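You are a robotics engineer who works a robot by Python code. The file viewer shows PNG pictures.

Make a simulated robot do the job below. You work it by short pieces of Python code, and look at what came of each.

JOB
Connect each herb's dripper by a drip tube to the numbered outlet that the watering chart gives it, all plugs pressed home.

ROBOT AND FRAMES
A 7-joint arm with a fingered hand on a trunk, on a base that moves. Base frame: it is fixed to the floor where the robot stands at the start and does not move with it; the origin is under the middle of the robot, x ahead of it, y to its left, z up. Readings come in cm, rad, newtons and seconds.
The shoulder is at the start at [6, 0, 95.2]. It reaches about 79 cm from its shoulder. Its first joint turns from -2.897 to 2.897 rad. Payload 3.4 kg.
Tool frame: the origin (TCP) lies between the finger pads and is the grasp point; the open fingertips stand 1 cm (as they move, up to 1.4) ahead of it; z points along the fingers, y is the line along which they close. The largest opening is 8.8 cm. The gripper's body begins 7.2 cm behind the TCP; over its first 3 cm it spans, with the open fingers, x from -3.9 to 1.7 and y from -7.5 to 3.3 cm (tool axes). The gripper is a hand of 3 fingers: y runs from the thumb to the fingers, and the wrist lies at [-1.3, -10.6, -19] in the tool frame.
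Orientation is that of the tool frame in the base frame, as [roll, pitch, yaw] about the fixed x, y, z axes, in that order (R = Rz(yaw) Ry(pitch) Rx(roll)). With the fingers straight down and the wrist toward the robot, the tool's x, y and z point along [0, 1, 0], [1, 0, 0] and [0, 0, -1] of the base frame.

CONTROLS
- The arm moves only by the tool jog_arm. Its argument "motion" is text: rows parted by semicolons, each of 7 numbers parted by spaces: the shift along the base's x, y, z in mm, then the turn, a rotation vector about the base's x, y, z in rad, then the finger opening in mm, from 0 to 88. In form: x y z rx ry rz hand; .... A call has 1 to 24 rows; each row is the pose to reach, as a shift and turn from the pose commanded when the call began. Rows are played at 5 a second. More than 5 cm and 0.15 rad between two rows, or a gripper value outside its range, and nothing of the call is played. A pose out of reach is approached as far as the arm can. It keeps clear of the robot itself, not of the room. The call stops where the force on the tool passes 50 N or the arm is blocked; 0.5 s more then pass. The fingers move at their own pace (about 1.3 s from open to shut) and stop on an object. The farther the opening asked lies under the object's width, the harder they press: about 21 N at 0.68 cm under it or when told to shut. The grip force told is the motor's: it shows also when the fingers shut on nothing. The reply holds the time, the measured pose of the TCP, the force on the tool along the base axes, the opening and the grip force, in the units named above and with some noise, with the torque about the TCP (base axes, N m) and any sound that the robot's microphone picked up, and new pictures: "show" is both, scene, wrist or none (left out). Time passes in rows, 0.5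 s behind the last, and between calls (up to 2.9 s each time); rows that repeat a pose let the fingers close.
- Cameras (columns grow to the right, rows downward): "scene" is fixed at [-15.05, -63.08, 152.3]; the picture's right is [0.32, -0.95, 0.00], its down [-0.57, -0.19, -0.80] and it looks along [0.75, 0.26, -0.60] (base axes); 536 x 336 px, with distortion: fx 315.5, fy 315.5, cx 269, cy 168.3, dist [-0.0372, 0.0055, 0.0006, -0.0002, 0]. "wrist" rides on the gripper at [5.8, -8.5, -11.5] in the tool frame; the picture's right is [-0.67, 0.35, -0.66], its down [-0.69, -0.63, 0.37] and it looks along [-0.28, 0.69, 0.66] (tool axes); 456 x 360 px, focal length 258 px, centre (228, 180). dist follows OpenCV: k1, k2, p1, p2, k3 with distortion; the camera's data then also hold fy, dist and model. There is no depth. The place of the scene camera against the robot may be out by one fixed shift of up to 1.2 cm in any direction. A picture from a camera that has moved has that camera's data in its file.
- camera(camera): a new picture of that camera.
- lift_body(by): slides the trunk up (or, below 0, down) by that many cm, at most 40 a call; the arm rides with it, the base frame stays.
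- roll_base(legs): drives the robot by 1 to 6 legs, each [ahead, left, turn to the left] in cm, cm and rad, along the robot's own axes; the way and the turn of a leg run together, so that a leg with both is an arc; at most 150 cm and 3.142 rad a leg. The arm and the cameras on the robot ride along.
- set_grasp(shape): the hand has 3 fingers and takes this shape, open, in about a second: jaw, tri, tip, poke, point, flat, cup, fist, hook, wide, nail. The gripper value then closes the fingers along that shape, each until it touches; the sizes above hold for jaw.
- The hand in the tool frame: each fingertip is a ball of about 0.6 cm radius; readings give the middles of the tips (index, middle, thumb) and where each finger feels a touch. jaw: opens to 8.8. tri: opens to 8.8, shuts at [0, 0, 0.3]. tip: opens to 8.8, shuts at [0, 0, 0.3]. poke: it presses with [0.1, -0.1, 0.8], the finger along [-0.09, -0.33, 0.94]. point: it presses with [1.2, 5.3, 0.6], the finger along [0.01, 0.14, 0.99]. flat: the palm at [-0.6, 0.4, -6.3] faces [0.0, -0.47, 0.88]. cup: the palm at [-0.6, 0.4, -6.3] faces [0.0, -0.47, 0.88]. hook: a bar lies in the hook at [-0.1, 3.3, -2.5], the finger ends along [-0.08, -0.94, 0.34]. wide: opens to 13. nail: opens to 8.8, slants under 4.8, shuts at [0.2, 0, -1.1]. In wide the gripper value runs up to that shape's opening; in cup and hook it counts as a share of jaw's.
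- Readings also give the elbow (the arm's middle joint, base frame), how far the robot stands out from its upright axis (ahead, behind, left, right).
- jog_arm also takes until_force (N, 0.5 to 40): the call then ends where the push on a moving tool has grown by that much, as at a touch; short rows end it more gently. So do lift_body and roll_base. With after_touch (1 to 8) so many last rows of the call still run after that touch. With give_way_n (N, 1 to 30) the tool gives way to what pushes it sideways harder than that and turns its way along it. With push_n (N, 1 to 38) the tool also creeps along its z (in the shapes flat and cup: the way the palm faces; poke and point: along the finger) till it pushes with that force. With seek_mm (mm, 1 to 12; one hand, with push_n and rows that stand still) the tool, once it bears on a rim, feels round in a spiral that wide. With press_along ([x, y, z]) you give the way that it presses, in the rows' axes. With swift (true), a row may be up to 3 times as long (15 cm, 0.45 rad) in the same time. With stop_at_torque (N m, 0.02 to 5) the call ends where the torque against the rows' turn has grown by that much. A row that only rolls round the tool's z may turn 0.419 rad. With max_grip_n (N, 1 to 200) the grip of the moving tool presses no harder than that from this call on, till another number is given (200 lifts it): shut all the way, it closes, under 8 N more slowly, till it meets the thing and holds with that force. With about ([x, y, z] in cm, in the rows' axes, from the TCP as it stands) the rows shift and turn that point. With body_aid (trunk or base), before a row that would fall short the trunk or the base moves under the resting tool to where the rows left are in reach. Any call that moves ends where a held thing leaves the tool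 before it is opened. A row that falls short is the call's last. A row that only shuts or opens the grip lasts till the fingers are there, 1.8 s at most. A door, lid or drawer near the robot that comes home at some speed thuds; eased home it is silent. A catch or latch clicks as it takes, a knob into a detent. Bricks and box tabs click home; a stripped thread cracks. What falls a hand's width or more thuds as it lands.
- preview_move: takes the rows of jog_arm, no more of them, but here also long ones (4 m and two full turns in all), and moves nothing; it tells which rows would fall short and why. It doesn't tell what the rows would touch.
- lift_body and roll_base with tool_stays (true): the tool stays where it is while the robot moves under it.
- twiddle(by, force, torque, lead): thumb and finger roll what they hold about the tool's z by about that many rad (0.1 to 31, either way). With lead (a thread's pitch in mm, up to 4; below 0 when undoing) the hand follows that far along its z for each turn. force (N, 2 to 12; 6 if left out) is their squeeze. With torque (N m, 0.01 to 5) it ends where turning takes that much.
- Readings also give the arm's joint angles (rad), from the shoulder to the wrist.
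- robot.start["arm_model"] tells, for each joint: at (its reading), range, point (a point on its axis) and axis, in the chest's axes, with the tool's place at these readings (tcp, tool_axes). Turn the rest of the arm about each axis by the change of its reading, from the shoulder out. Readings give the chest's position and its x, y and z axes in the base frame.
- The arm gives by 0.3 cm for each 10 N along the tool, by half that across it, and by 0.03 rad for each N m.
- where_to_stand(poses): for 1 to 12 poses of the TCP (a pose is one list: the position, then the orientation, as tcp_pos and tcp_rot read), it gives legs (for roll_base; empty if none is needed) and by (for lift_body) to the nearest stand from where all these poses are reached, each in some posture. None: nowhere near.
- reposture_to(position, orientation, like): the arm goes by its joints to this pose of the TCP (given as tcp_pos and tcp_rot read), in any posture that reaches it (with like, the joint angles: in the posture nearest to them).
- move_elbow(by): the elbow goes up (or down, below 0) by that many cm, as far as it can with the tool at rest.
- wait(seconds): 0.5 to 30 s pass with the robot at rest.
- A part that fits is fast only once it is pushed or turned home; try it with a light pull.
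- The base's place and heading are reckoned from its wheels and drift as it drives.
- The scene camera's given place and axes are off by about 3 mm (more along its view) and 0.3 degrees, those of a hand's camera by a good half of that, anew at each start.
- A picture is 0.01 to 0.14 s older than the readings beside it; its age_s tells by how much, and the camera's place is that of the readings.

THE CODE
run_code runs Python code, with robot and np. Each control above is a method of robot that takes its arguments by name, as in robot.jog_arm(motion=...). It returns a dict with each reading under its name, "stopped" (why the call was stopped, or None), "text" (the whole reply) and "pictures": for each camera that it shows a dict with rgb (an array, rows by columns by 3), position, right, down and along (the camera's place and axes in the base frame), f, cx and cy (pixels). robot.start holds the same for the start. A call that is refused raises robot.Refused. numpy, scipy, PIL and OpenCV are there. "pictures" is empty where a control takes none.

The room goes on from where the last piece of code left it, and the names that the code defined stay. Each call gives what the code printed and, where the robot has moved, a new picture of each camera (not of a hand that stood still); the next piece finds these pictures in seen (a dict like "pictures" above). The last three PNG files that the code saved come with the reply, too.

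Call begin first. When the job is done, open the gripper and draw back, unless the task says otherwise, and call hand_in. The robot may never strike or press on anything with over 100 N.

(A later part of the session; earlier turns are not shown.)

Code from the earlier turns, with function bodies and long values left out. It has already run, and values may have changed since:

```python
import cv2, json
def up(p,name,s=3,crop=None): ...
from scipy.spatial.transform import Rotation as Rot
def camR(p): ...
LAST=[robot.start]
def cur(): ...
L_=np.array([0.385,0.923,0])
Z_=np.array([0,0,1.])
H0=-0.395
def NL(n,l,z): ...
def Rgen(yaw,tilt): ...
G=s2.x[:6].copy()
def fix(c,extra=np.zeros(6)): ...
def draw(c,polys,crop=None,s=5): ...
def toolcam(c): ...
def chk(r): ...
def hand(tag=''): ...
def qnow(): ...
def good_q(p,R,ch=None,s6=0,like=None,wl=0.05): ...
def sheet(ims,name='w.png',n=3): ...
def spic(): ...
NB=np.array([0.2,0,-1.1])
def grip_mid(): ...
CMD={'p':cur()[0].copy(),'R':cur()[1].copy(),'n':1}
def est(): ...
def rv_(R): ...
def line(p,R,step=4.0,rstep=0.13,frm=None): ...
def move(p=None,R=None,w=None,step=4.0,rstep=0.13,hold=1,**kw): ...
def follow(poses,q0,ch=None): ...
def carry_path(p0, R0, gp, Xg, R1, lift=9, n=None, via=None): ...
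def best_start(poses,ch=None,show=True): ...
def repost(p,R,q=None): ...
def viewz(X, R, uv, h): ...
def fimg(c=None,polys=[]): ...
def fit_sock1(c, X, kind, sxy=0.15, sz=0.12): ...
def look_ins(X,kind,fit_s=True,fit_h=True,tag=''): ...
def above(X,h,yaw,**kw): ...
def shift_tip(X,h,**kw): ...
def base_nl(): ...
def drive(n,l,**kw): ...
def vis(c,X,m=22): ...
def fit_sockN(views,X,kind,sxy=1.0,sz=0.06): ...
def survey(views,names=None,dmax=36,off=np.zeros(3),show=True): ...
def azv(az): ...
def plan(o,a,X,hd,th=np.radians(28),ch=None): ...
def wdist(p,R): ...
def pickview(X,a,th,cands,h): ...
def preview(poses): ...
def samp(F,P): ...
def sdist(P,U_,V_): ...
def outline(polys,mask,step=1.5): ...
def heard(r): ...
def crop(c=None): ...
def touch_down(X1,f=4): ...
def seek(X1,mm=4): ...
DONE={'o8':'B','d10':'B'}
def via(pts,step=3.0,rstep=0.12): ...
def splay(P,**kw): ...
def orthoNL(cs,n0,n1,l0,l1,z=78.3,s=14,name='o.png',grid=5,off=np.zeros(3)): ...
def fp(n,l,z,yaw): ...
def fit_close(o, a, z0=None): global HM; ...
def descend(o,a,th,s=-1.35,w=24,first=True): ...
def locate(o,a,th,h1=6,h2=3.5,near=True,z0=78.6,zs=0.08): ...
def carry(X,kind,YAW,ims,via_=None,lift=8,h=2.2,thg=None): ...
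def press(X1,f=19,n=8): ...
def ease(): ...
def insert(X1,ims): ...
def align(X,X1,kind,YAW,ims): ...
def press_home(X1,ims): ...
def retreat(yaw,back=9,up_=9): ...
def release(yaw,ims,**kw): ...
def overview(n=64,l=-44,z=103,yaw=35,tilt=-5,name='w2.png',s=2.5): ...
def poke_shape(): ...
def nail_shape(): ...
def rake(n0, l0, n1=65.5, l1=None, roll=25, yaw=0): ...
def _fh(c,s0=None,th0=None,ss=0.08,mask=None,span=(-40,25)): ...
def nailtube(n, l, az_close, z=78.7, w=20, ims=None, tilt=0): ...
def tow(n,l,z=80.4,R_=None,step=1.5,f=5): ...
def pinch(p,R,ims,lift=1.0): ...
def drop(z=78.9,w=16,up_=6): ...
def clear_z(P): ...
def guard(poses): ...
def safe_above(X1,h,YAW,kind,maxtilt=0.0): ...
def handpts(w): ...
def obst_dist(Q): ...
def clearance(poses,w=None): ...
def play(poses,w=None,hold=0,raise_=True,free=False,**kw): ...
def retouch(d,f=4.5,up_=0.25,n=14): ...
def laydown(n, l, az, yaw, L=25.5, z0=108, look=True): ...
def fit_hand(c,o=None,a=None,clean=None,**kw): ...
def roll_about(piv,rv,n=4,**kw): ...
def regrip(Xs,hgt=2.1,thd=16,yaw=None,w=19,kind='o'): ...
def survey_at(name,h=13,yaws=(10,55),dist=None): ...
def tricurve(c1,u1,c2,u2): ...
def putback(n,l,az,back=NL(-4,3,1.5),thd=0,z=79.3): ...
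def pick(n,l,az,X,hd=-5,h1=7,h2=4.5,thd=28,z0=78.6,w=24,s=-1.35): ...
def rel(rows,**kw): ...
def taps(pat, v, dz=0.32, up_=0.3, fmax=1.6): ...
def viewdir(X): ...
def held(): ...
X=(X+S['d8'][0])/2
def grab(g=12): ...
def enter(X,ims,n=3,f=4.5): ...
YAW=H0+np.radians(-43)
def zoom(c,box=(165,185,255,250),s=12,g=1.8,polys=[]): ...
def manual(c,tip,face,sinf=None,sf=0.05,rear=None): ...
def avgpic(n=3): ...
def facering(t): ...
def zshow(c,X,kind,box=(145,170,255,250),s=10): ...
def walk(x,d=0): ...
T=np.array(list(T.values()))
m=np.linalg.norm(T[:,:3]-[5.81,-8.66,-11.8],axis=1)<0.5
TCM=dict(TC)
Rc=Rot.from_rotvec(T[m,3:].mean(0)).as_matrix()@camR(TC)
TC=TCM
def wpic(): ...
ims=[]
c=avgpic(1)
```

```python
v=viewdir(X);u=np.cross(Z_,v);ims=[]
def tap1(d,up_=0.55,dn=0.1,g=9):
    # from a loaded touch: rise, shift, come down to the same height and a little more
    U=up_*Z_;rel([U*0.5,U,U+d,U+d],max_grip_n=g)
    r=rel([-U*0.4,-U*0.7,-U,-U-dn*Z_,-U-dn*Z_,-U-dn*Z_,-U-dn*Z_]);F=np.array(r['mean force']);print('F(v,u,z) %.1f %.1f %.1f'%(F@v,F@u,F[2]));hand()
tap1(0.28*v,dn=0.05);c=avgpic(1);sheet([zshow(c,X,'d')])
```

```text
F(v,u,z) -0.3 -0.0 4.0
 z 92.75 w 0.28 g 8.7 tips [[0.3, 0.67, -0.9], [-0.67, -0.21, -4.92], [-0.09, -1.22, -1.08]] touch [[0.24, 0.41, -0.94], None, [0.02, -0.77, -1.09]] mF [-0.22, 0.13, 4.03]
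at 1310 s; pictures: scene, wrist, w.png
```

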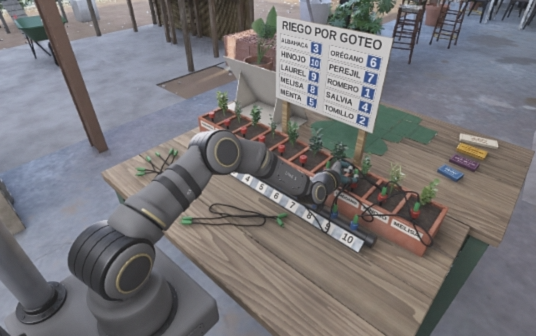

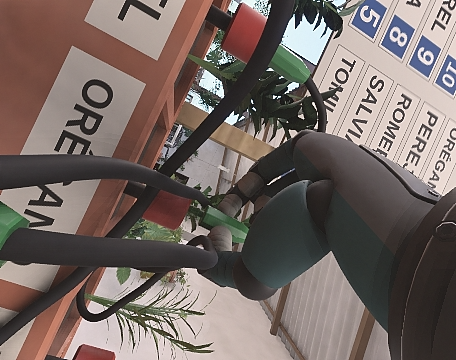

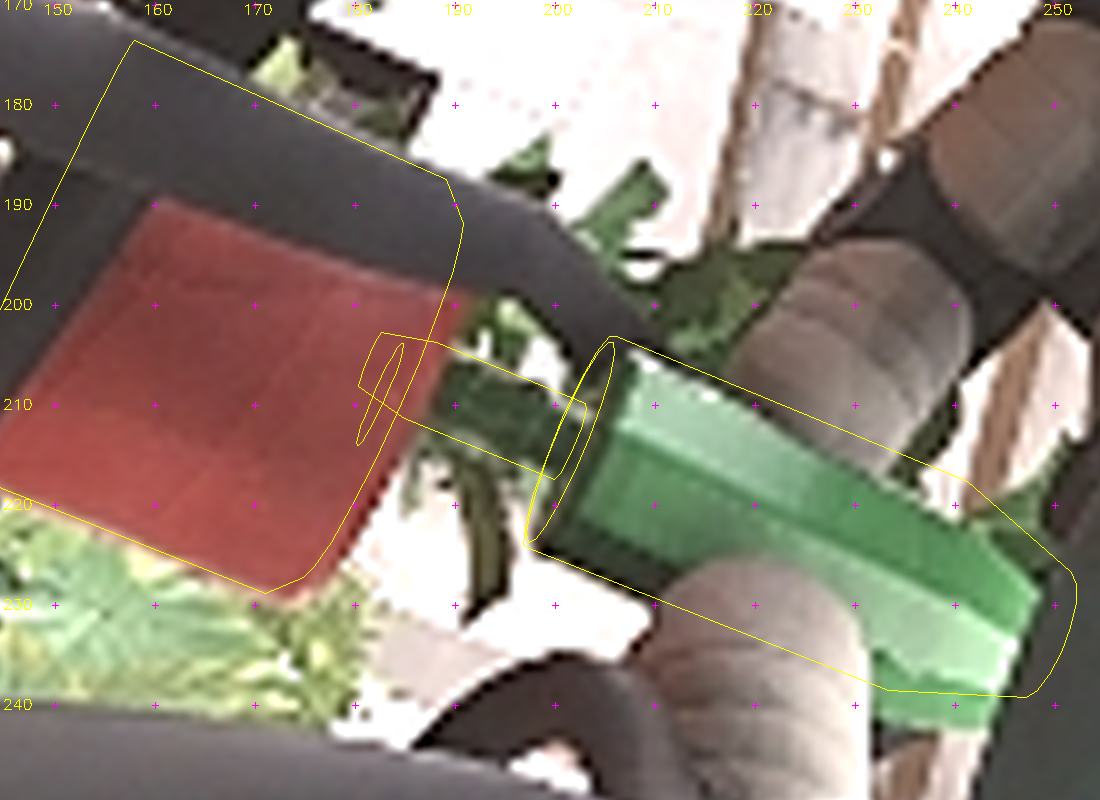

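```python
tap1(-0.56*v-0.07*u,dn=0.0);c=avgpic(1);sheet([zshow(c,X,'d')])
```

```text
F(v,u,z) 0.7 -0.6 2.5
 z 92.58 w 0.28 g 9.4 tips [[0.3, 0.67, -0.9], [-0.67, -0.21, -4.92], [-0.09, -1.22, -1.08]] touch [[0.13, 0.43, -0.93], None, [0.05, -0.79, -1.06]] mF [0.27, -0.87, 2.51]
at 1312 s; pictures: scene, wrist, w.png
```

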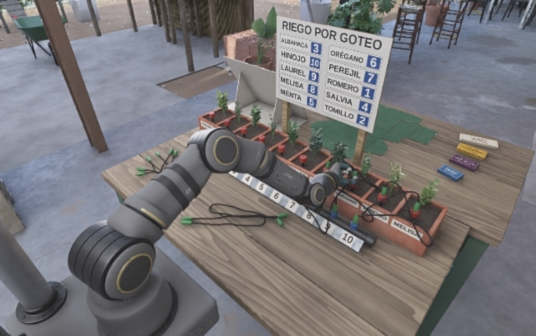

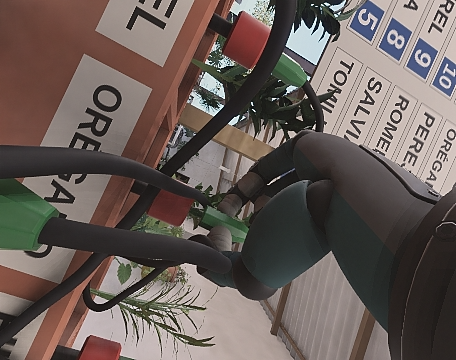

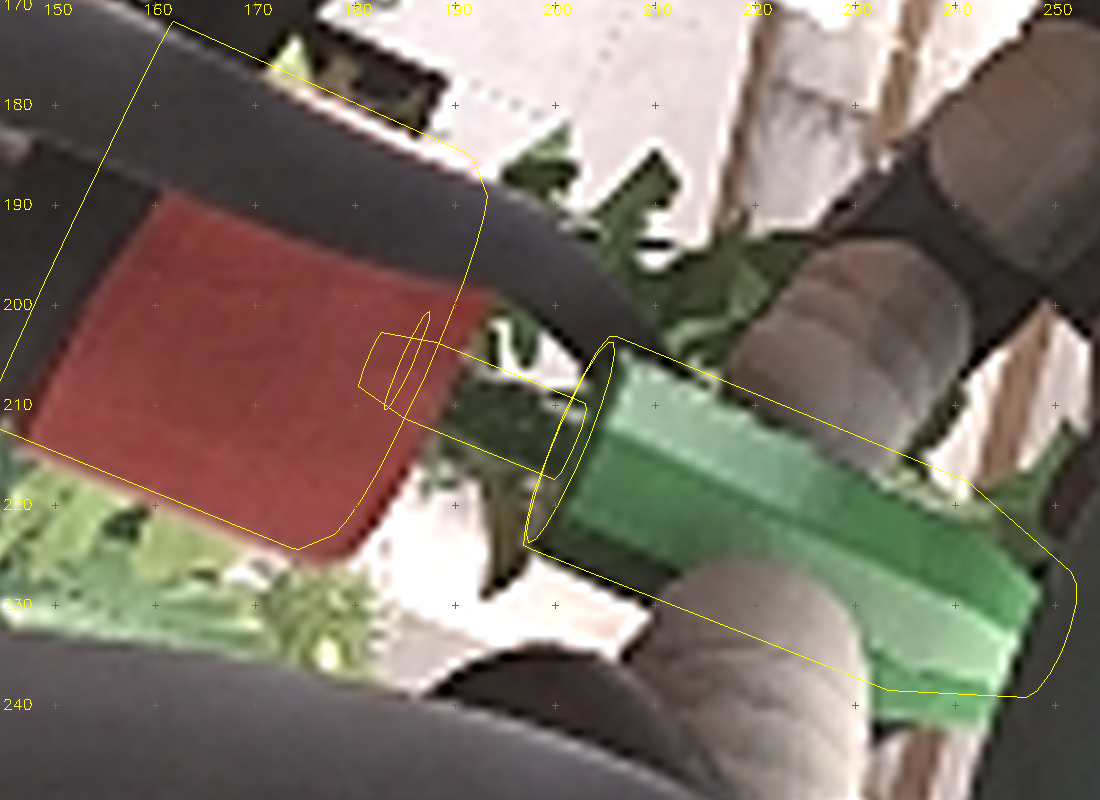

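```python
rel([0.1*u+0.04*v]*2,max_grip_n=12)
z0=cur()[0][2];r=move(hold=6,push_n=6.5,press_along=[0,0,-1],raise_=False);F=np.array(r['mean force']);print('dz',cur()[0][2]-z0,'F(v,u,z) %.1f %.1f %.1f'%(F@v,F@u,F[2]));hand()
c=avgpic(1);sheet([zshow(c,X,'d')])
```

```text
dz -0.12999999999999545 F(v,u,z) 1.3 0.2 4.2
 z 92.37 w 0.29 g 11.7 tips [[0.52, 0.74, -0.88], [-0.67, -0.21, -4.92], [-0.08, -1.13, -1.13]] touch [[0.37, 0.46, -1.04], None, [0.07, -0.79, -0.92]] mF [1.22, -0.58, 4.18]
at 1315 s; pictures: scene, wrist, w.png
```

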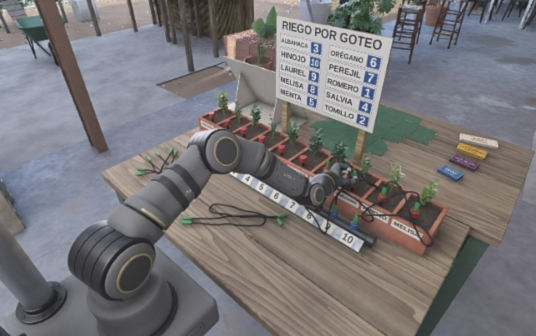

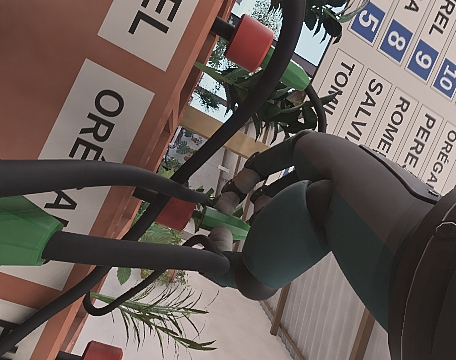

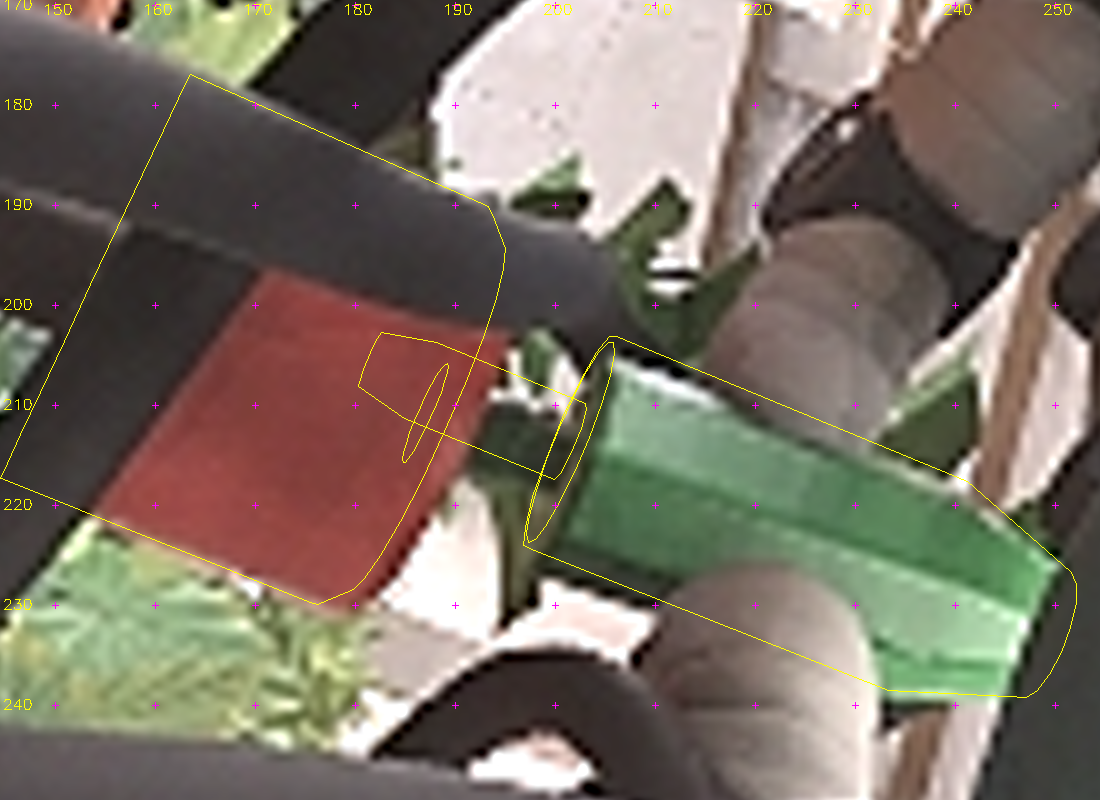

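```python
def rollpress(f,roll=0.08,pitch=0.0,n=5,depth=1.6):
    p,R=cur();y=R[:,1]*[1,1,0];y/=np.linalg.norm(y);h=np.cross(y,Z_);piv=p+R@grip_mid()[0]-depth*Z_
    r=roll_about(piv,roll*h+pitch*y,n=n,push_n=f,press_along=[0,0,-1],max_grip_n=200);F=np.array(r['mean force'])
    print('rollpress dz %.2f F(h,y,z) %.1f %.1f %.1f'%(cur()[0][2]-p[2],F@h,F@y,F[2]),heard(r),r['stopped']);hand();return bool(heard(r))
rel([0.1*v]*2)
ok=rollpress(13,0.09);c=avgpic(1);sheet([zshow(c,X,'d')]);print(clearance([cur()],4))
```

```text
rollpress dz -0.55 F(h,y,z) 1.0 0.8 10.2 [] None
 z 91.82 w 0.29 g 21.2 tips [[0.34, 0.61, -1.04], [-0.67, -0.21, -4.92], [-0.19, -1.16, -1.17]] touch [[0.1, 0.39, -0.89], None, [-0.08, -0.76, -1.01]] mF [1.13, -0.6, 10.24]
[(np.float64(0.6734823075113979), 6)]
at 1317 s; pictures: scene, wrist, w.png
```

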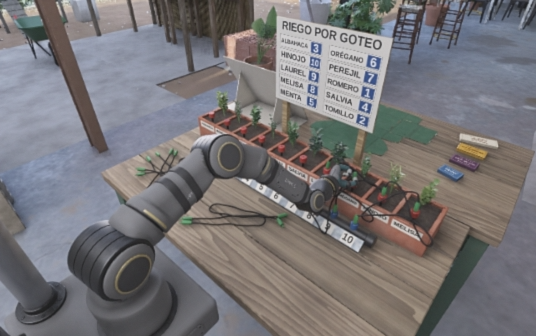

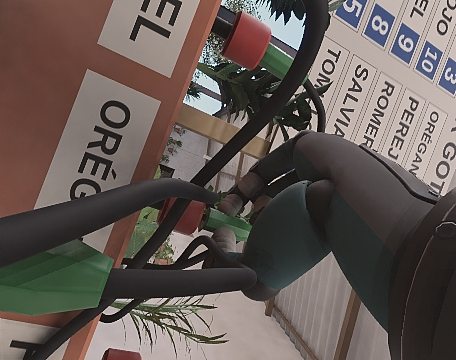

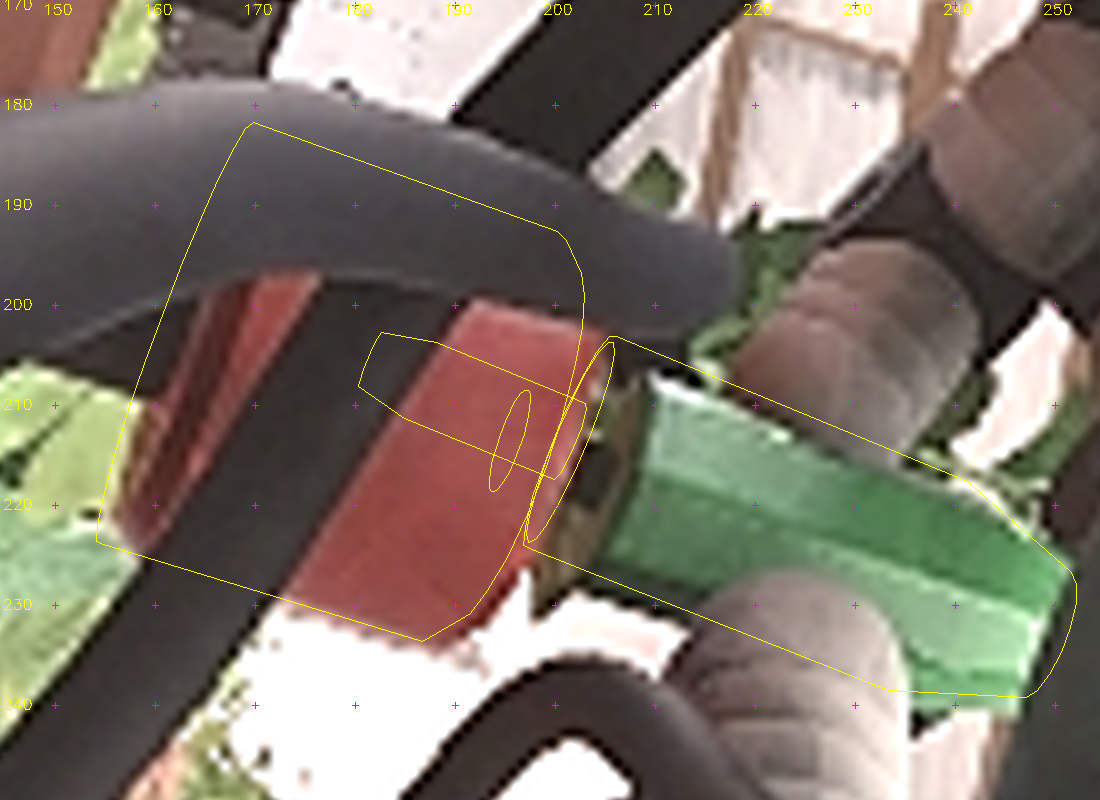

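```python
ease();ok=rollpress(19,0.03,n=5)
if ok: press(X,17,3)
c=avgpic(1);sheet([zshow(c,X,'d')]);print(clearance([cur()],4))
```

```text
rollpress dz -0.59 F(h,y,z) 1.6 1.0 16.4 ['heard: snap'] None
 z 91.32 w 0.27 g 20.8 tips [[0.34, 0.75, -0.95], [-0.67, -0.21, -4.92], [-0.38, -0.94, -1.23]] touch [[0.27, 0.38, -0.92], None, [-0.12, -0.69, -1.02]] mF [1.61, -1.08, 16.43]
press: depth 1.43 [ 0.    0.   -0.01] F [1.47, -2.36, 17.6] g 20.6  []
[(np.float64(0.14127870538174248), 6)]
at 1320 s; pictures: scene, wrist, w.png
```

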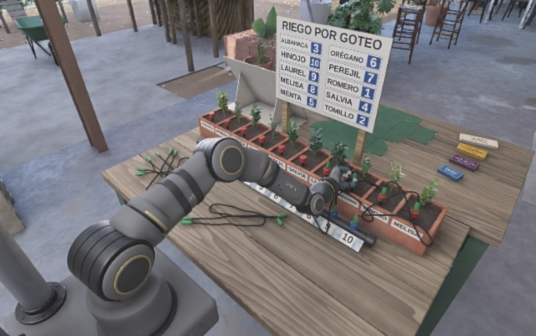

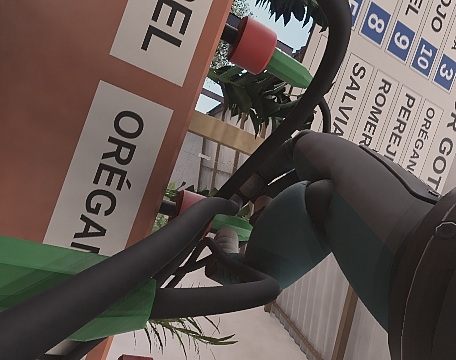

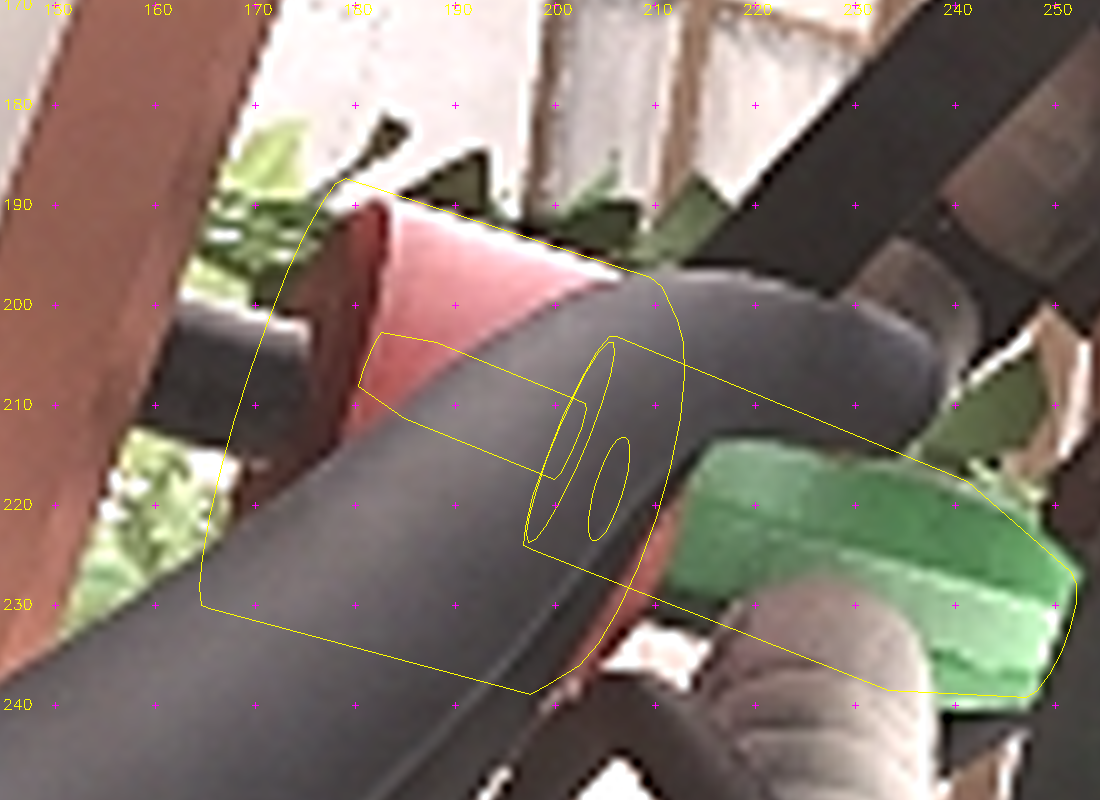

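```python
def release2(yaw,back=9):
    h=np.array([np.cos(yaw),np.sin(yaw),0]);p,R=est()
    r=move(p+[0,0,0.35],w=20,hold=3,raise_=False,free=True);print('open',r['width'],r.get('touch'),r.get('mean force'),heard(r));im=crop()
    P=via([(p-3.0*h+1.0*Z_,R),(p-back*h+3*Z_,R)],step=1.0)+line(p-(back+5)*h+10*Z_,R,2.5,frm=(p-back*h+3*Z_,R))
    r=play(P,until_force=5,hold=2);print('retreat F',r.get('mean force'),heard(r));return im
ims=[release2(YAW)];DONE['d8']='M1';ims.append(cv2.resize(wpic()['rgb'],(520,440)));sheet(ims)
up(spic(),'s.png',5,(230,140,450,290))
```

```text
open 2.38 [None, None, [0.48, -1.41, -0.53]] [-0.36, -0.55, 7.6] []
retreat F [-0.2, 0.66, 0.23] []
at 1329 s; pictures: scene, wrist, w.png, s.png
```

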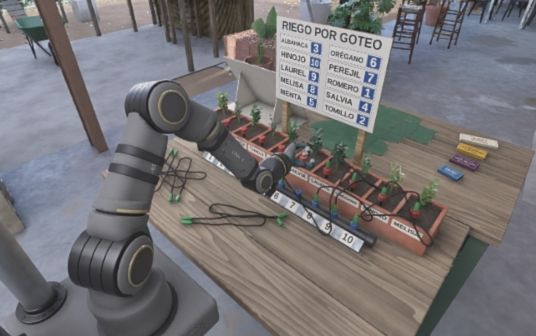

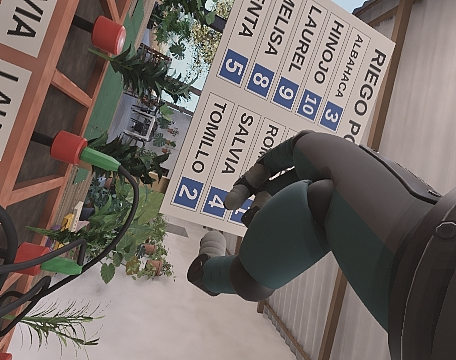

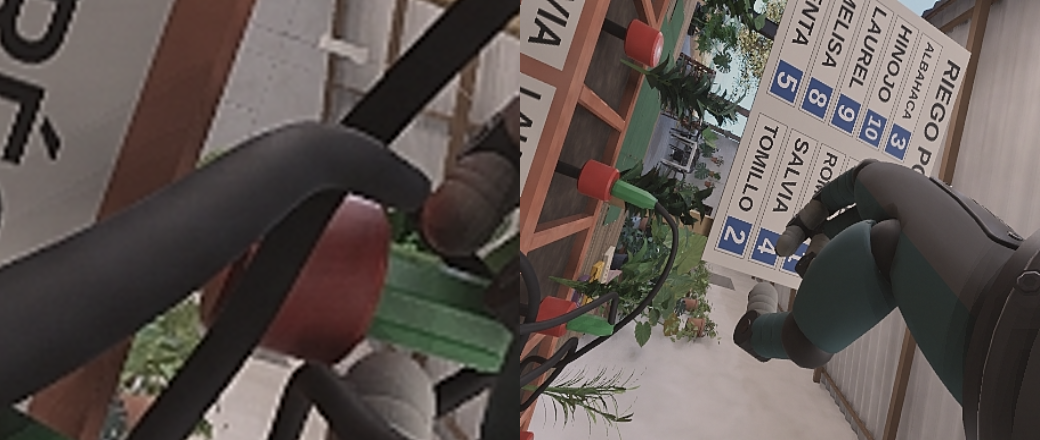

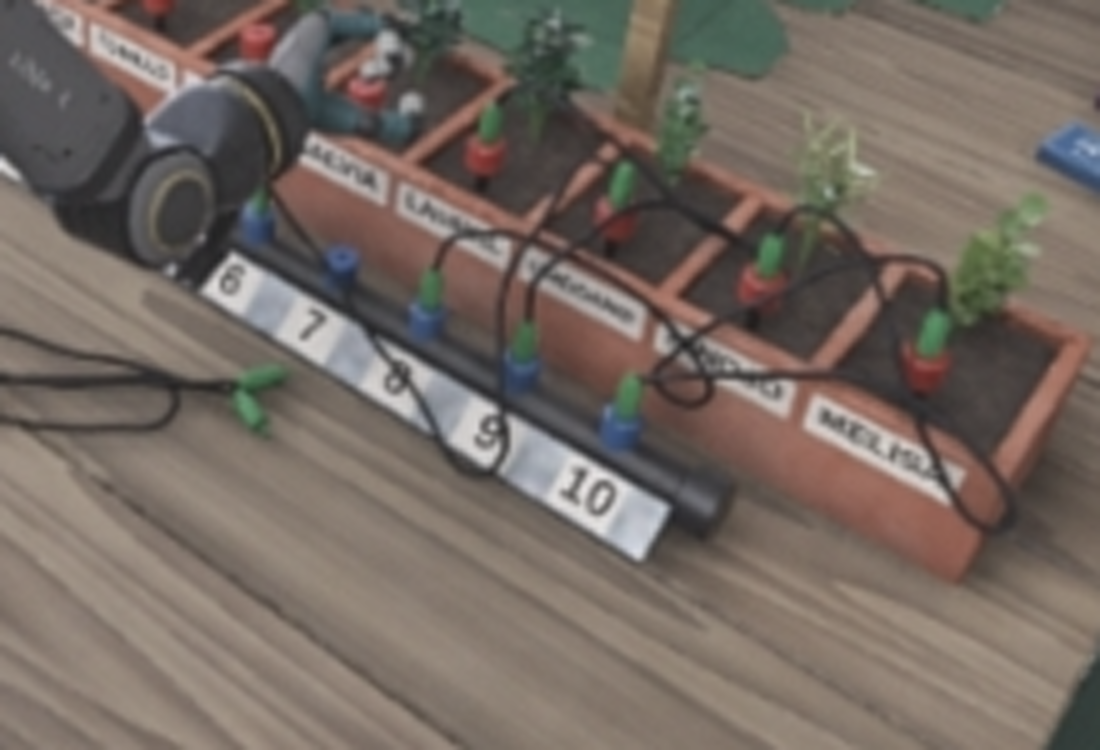

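```python
c1=overview(54,-16,100,yaw=35,tilt=-5,name='w2.png');print(qnow())
c2=overview(48,-6,98,yaw=35,tilt=-5,name='w2.png');print(qnow())
o=orthoNL([c1,c2],38,76,-30,14,z=78.4,s=24,name='o.png')
```

```text
[51.43 13.85 78.65] az -115 106 len 2.1
[ 65.99 -20.1   78.65] az 25 391 len 6.1
[ 1.78  0.21  1.91  2.35  0.18  0.26 -0.72]
[48.72 14.97 78.65] az 49 364 len 5.0
[50.3  13.15 78.65] az 39 308 len 4.5
[46.54  3.08 78.65] az 134 434 len 4.1
[45.36  1.83 78.65] az 130 488 len 4.2
[ 66.06 -20.24  78.65] az 26 338 len 6.3
[ 2.07  0.13  2.58  2.47 -0.49  0.14  0.32]
at 1336 s; pictures: scene, wrist, w2.png, o.png
```

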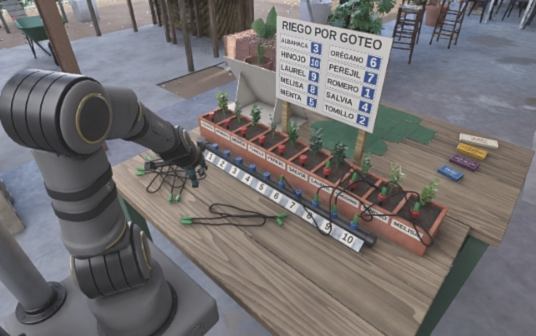

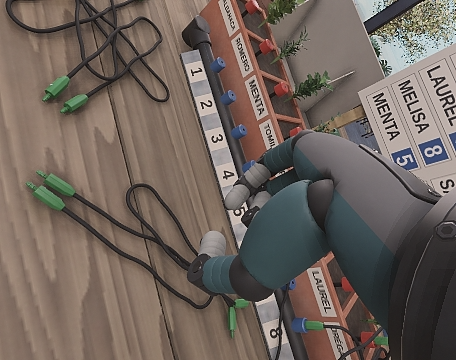

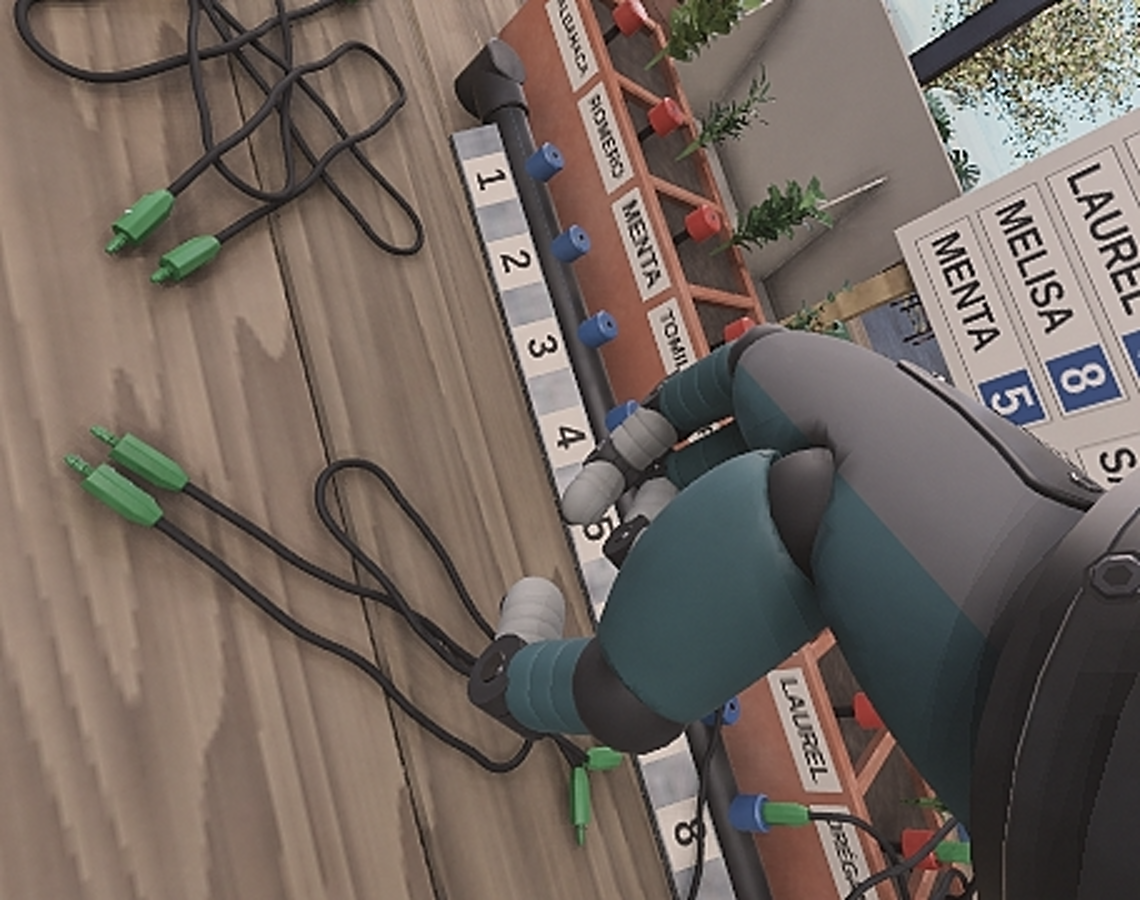

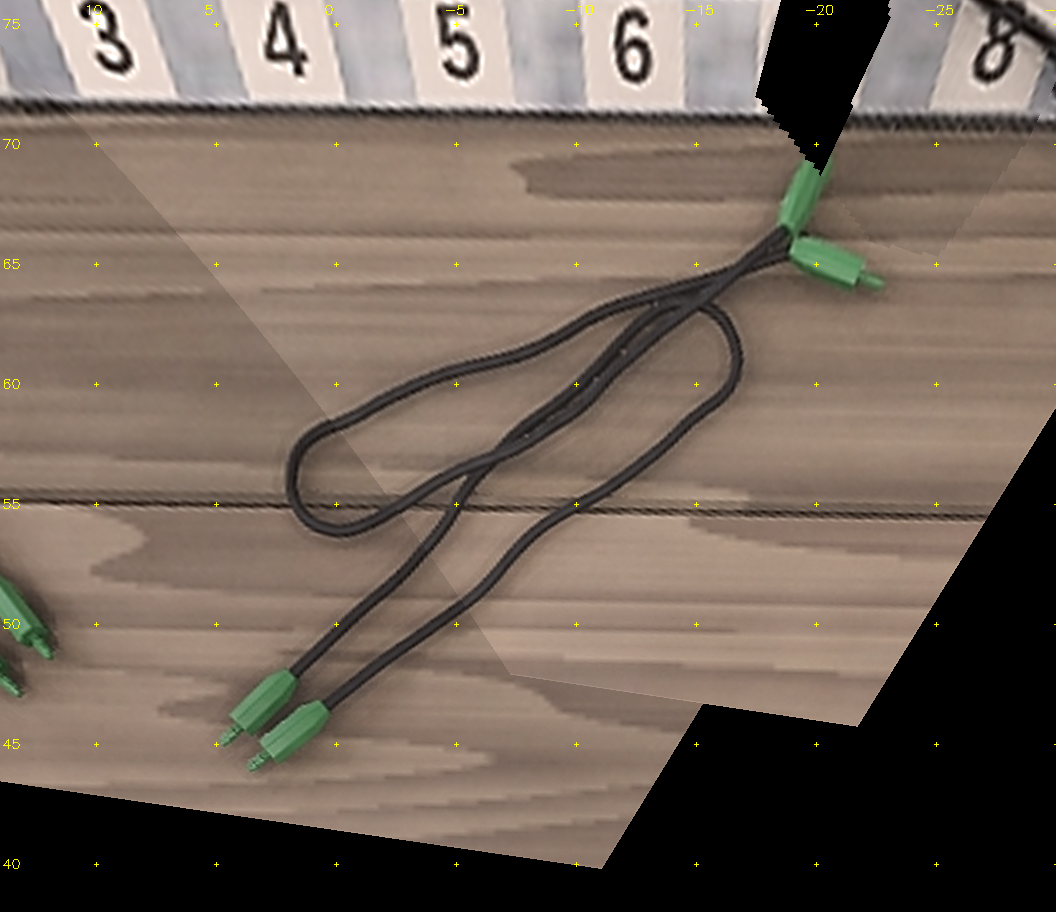

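```python
R=Rgen(60,0);p=NL(55,-8,100);print(good_q(p,R))
```

```text
(array([ 0.02,  0.15,  0.21,  2.1 ,  0.84,  0.62, -1.5 ]), np.float64(0.47026737497486026))
at 1336 s; pictures: none, as the robot has not moved
```

```python
def regood(n=55,l=None,z=103,yaw=60):
    l=base_nl()[0][1]+5 if l is None else l
    R=Rgen(yaw,0);p=NL(n,l,z);q,m=good_q(p,R,s6=-1);print('q',q,m);repost(p,R,q);print(qnow())
regood(55,-10)
ims=[]
p,R=nailtube(55.6,1.9,100,z=78.65,w=16,ims=ims)
move(p+[0,0,1.2],R,step=1.5);ims.append(cv2.resize(fimg(),(520,440)))
sheet(ims);print(qnow())
```

```text
q [-0.55  0.09 -0.46  2.07 -2.29 -0.76  1.64] 0.49555471151185637
[-0.39  0.09 -0.29  2.07 -2.31 -0.75  1.66]
[-0.38  1.   -0.03  1.55 -2.07 -0.77  0.9 ]
at 1345 s; pictures: scene, wrist, w.png
```

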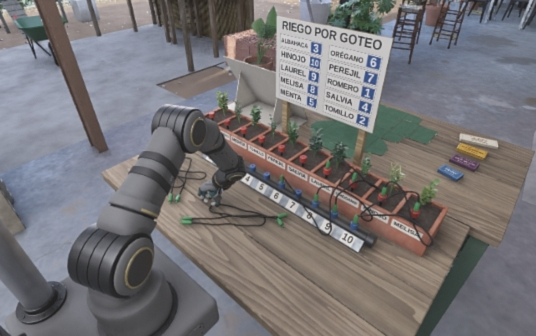

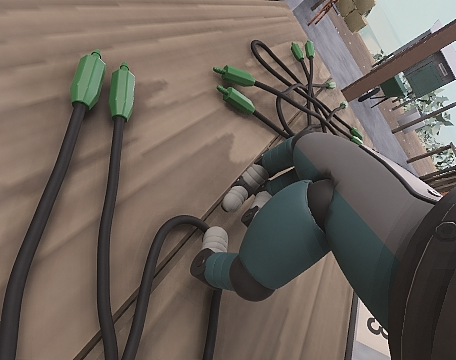

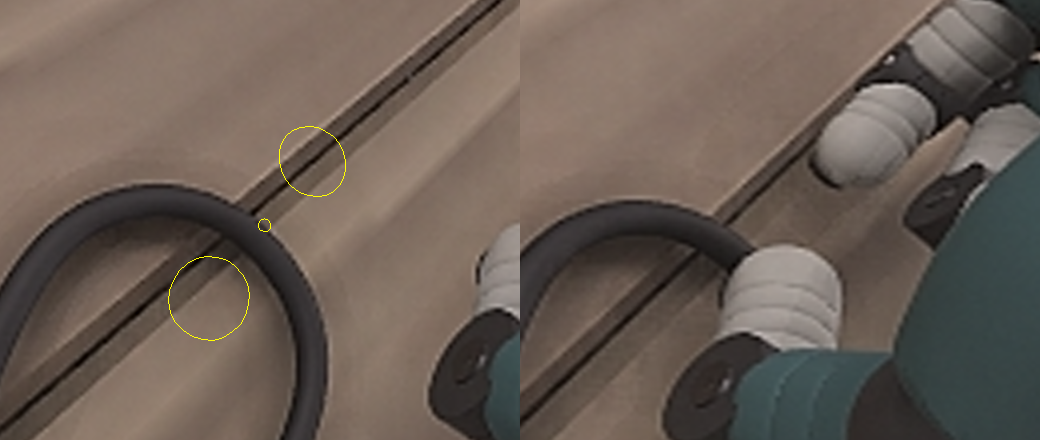

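```python
ims=[]
pinch(p-0.1*L_,R,ims)
tow(56,1,88,step=1.5);tow(58,-3,98,R_=Rgen(70,0),step=1.5);a=spic()
tow(56,-8,108,R_=Rgen(30,0),step=1.5);b=spic();print(qnow())
sheet([draw(a,[],(150,100,320,270),4),draw(b,[],(150,100,320,270),4)])
```

```text
shut z 77.63 w 0.0 g 4.6 tips [[0.35, 0.42, -1.03], [-0.7, -0.26, -4.86], [0.19, -0.88, -1.11]] touch [[0.62, 0.22, -0.4], None, None] mF [0.16, 0.79, 2.43]
lift z 78.40 w 0.0 g 5.3 tips [[0.35, 0.42, -1.03], [-0.68, -0.17, -4.85], [0.19, -0.88, -1.11]] touch None mF None
tow F [-0.3, 0.4, -1.0] None
tow F [0.1, 0.3, 0.4] None
tow F [-0.1, -0.2, -0.5] None
[-0.42 -0.07 -0.13  2.09 -2.86 -0.49  2.71]
at 1359 s; pictures: scene, wrist, w.png
```

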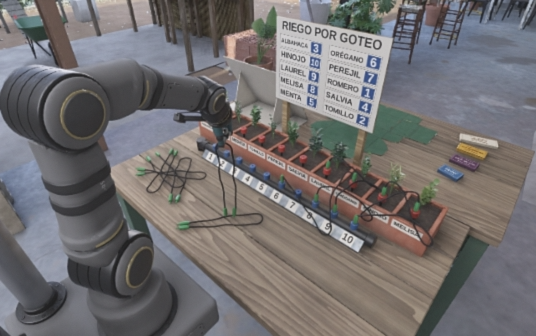

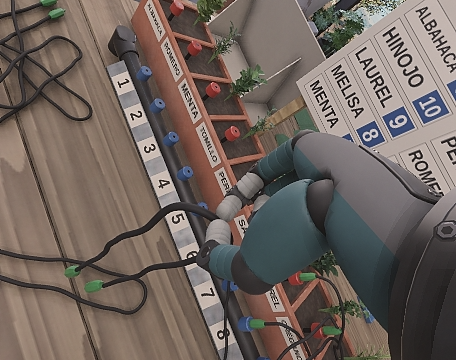

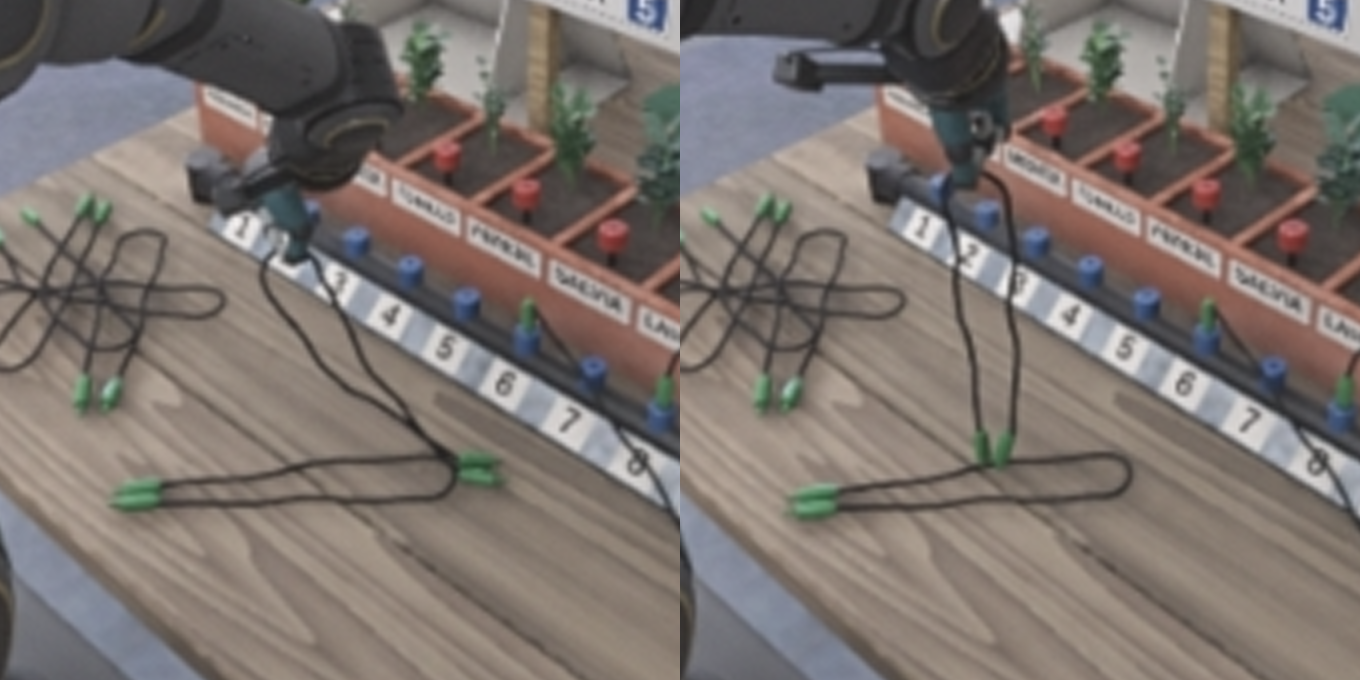

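```python
def laydown(n,l,az,yaw,L=26,z0=107,extra=2):
    R=Rgen(yaw,0);b=NL(n,l,0);d=-azv(az)
    P=via([(b+z0*Z_-R@NB,R)],step=2.0,rstep=0.08);splay(P,hold=3);print(qnow())
    P=[]
    for t in np.linspace(0,1,22):
        an=t*np.pi/2;P.append((b+(79.6+(L-1.3)*np.cos(an)+2*max(0,1-6*t))*Z_+(L*np.sin(an)+extra*t)*d-R@NB,R))
    splay(P,hold=1);print(qnow())
laydown(51,-21,100,70)
up(spic(),'s.png',4,(160,160,420,336))
```

```text
[-0.26 -0.01 -0.5   2.07 -2.42 -1.12  1.35]
[ 0.51  1.26 -0.46  1.14 -2.06 -1.35  0.63]
at 1369 s; pictures: scene, wrist, s.png
```

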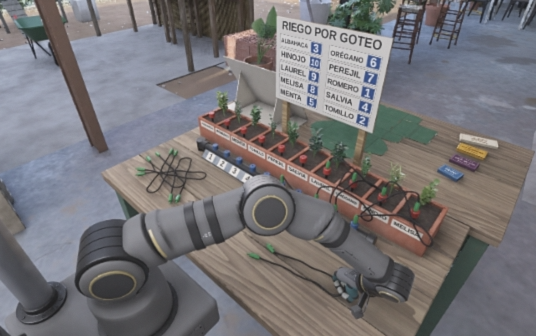

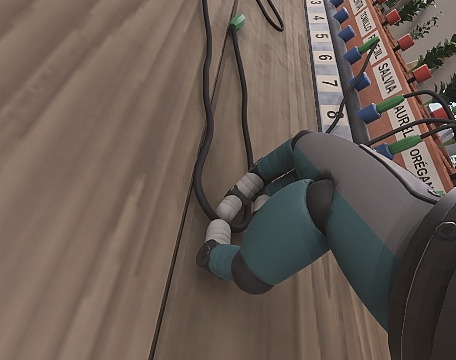

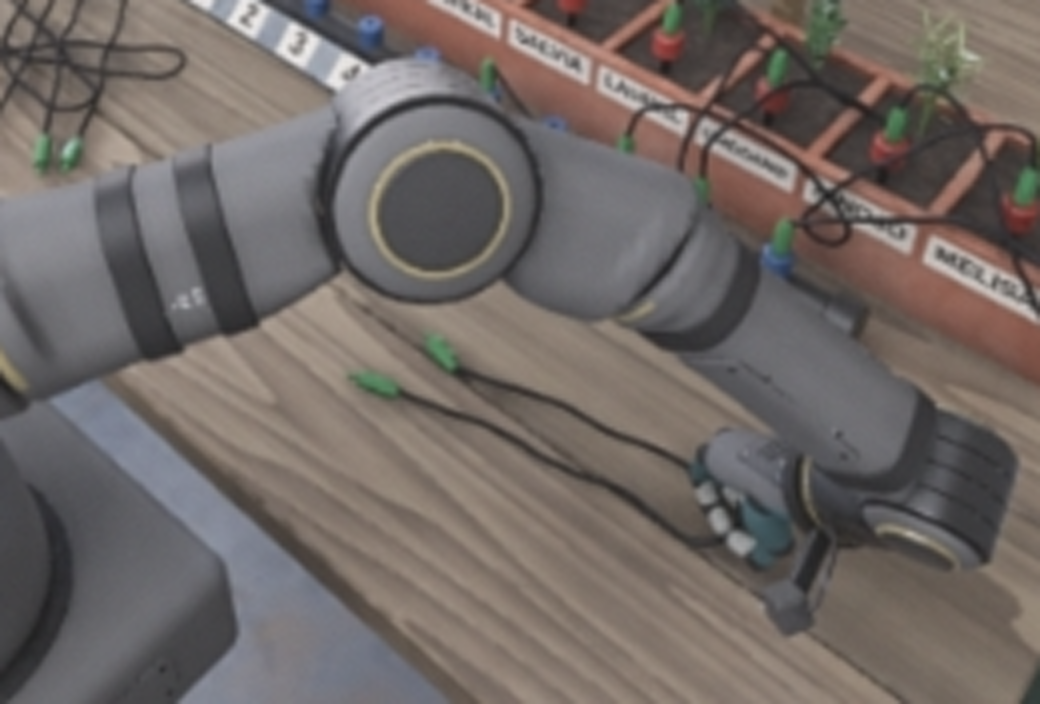

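```python
drop();c=overview(54,-27,99)
S,ims0=survey_at('o7',h=13,yaws=(10,55)); X=S['o7'][0];print(qnow())
sheet([cv2.resize(i,(520,440)) for i in ims0])
```

```text
[ 56.12 -24.03  78.65] az 95 342 len 4.1
[ 50.52 -23.72  78.65] az 113 498 len 4.2
o5 2 [75.89 -5.58 84.11] d [-0.11  0.05  0.01] e 0.055 r 1.07
o6 2 [ 75.68 -12.62  84.1 ] d [-0.19  0.02  0.  ] e 0.064 r 1.07
d6 1 [ 85.4  -14.23  90.35] d [-0.08 -0.11  0.  ] e 0.019 r 1.20
o7 2 [ 75.65 -19.65  84.11] d [-0.11 -0.    0.01] e 0.065 r 1.07
o8 2 [ 75.43 -26.69  84.1 ] d [-0.21 -0.03  0.  ] e 0.087 r 1.07
d8 1 [ 85.11 -33.92  90.35] d [-0.03 -0.04 -0.  ] e 0.028 r 1.19
[ 0.08  0.63 -0.12  1.55 -2.17 -0.67  1.24]
at 1379 s; pictures: scene, wrist, w2.png, w.png
```

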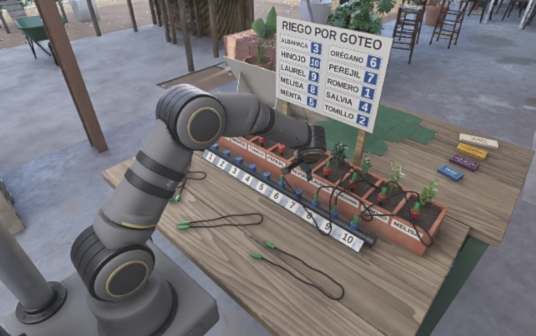

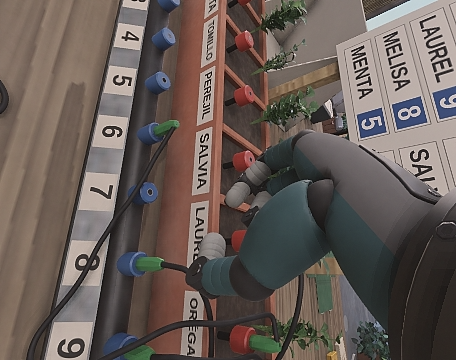

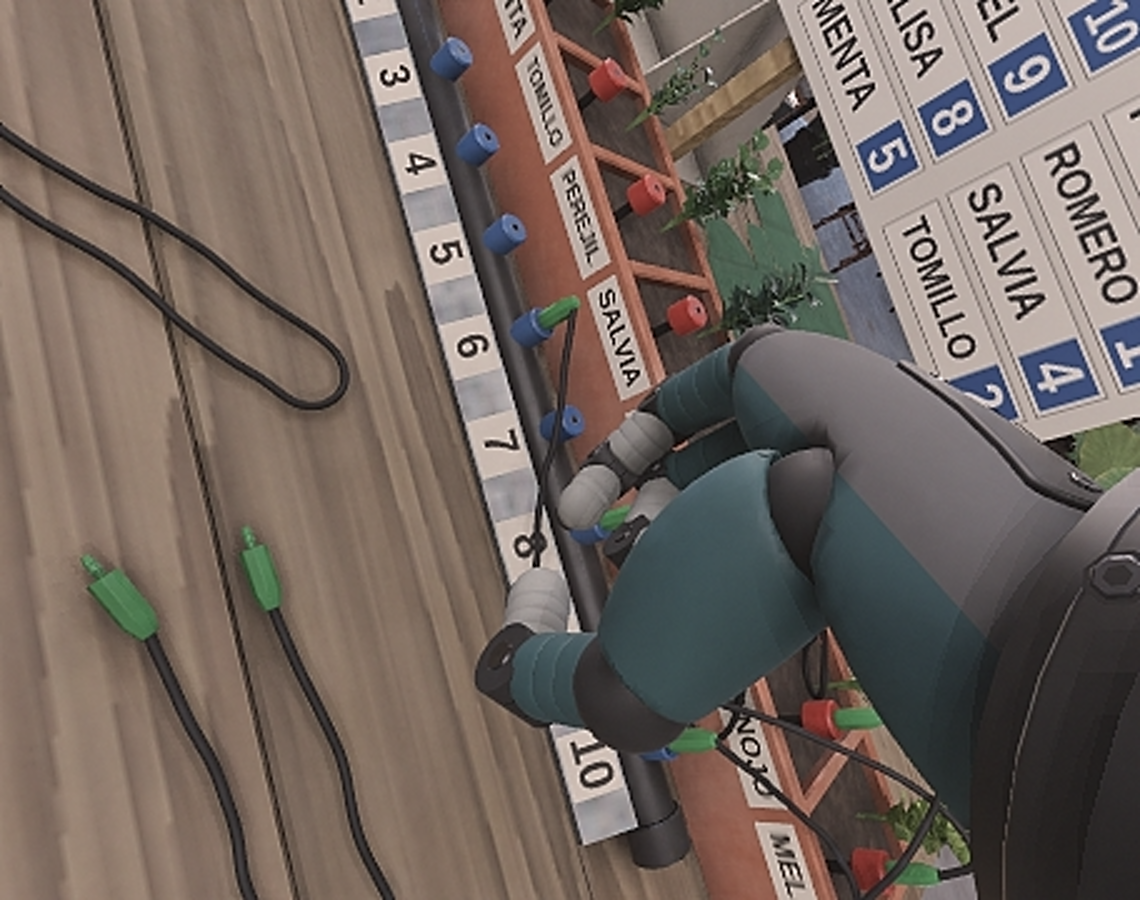

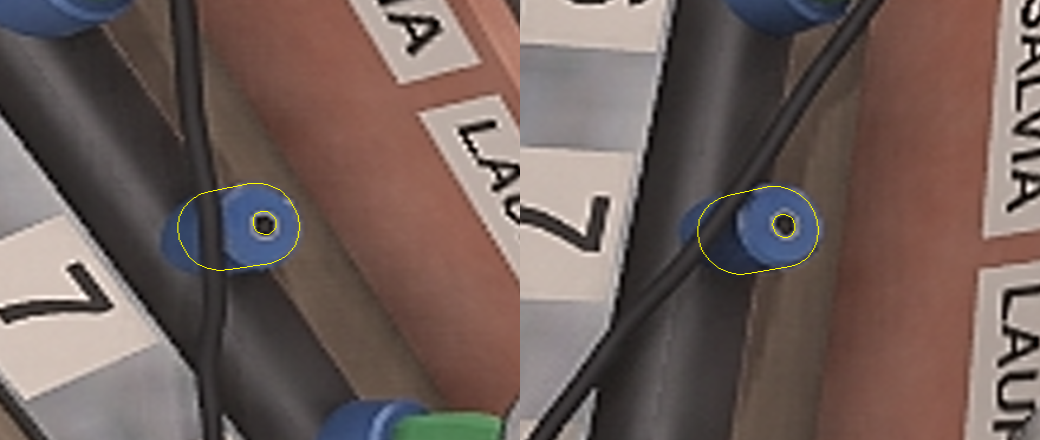

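```python
YAW=H0+np.radians(-5)
ims=pick(56.1,-24.0,95,X);print(qnow());sheet(ims)
```

```text
plan 0.39854981300497966 [ 0.35  0.75 -0.01  2.16 -1.23 -0.7   1.03] (np.float64(0.4), np.float64(0.27), array([ 0.05,  1.07, -0.09,  1.6 , -0.87, -0.96, -0.88]))
now [ 0.08  0.63 -0.12  1.55 -2.17 -0.67  1.24]
plug [ 56.1  -22.73  78.55] az 95 pitch -0.00 e 0.022
close fit d [-0.1  -0.06  0.  ] e 0.014
down: tips z 78.74 touch [None, [-0.87, 0.27, -1.97], None] F [0.2, -1.5, 1.6] True
every row is in reach
[ 0.35  0.9  -0.01  2.09 -1.13 -0.72  0.93]
at 1390 s; pictures: scene, wrist, w.png
```

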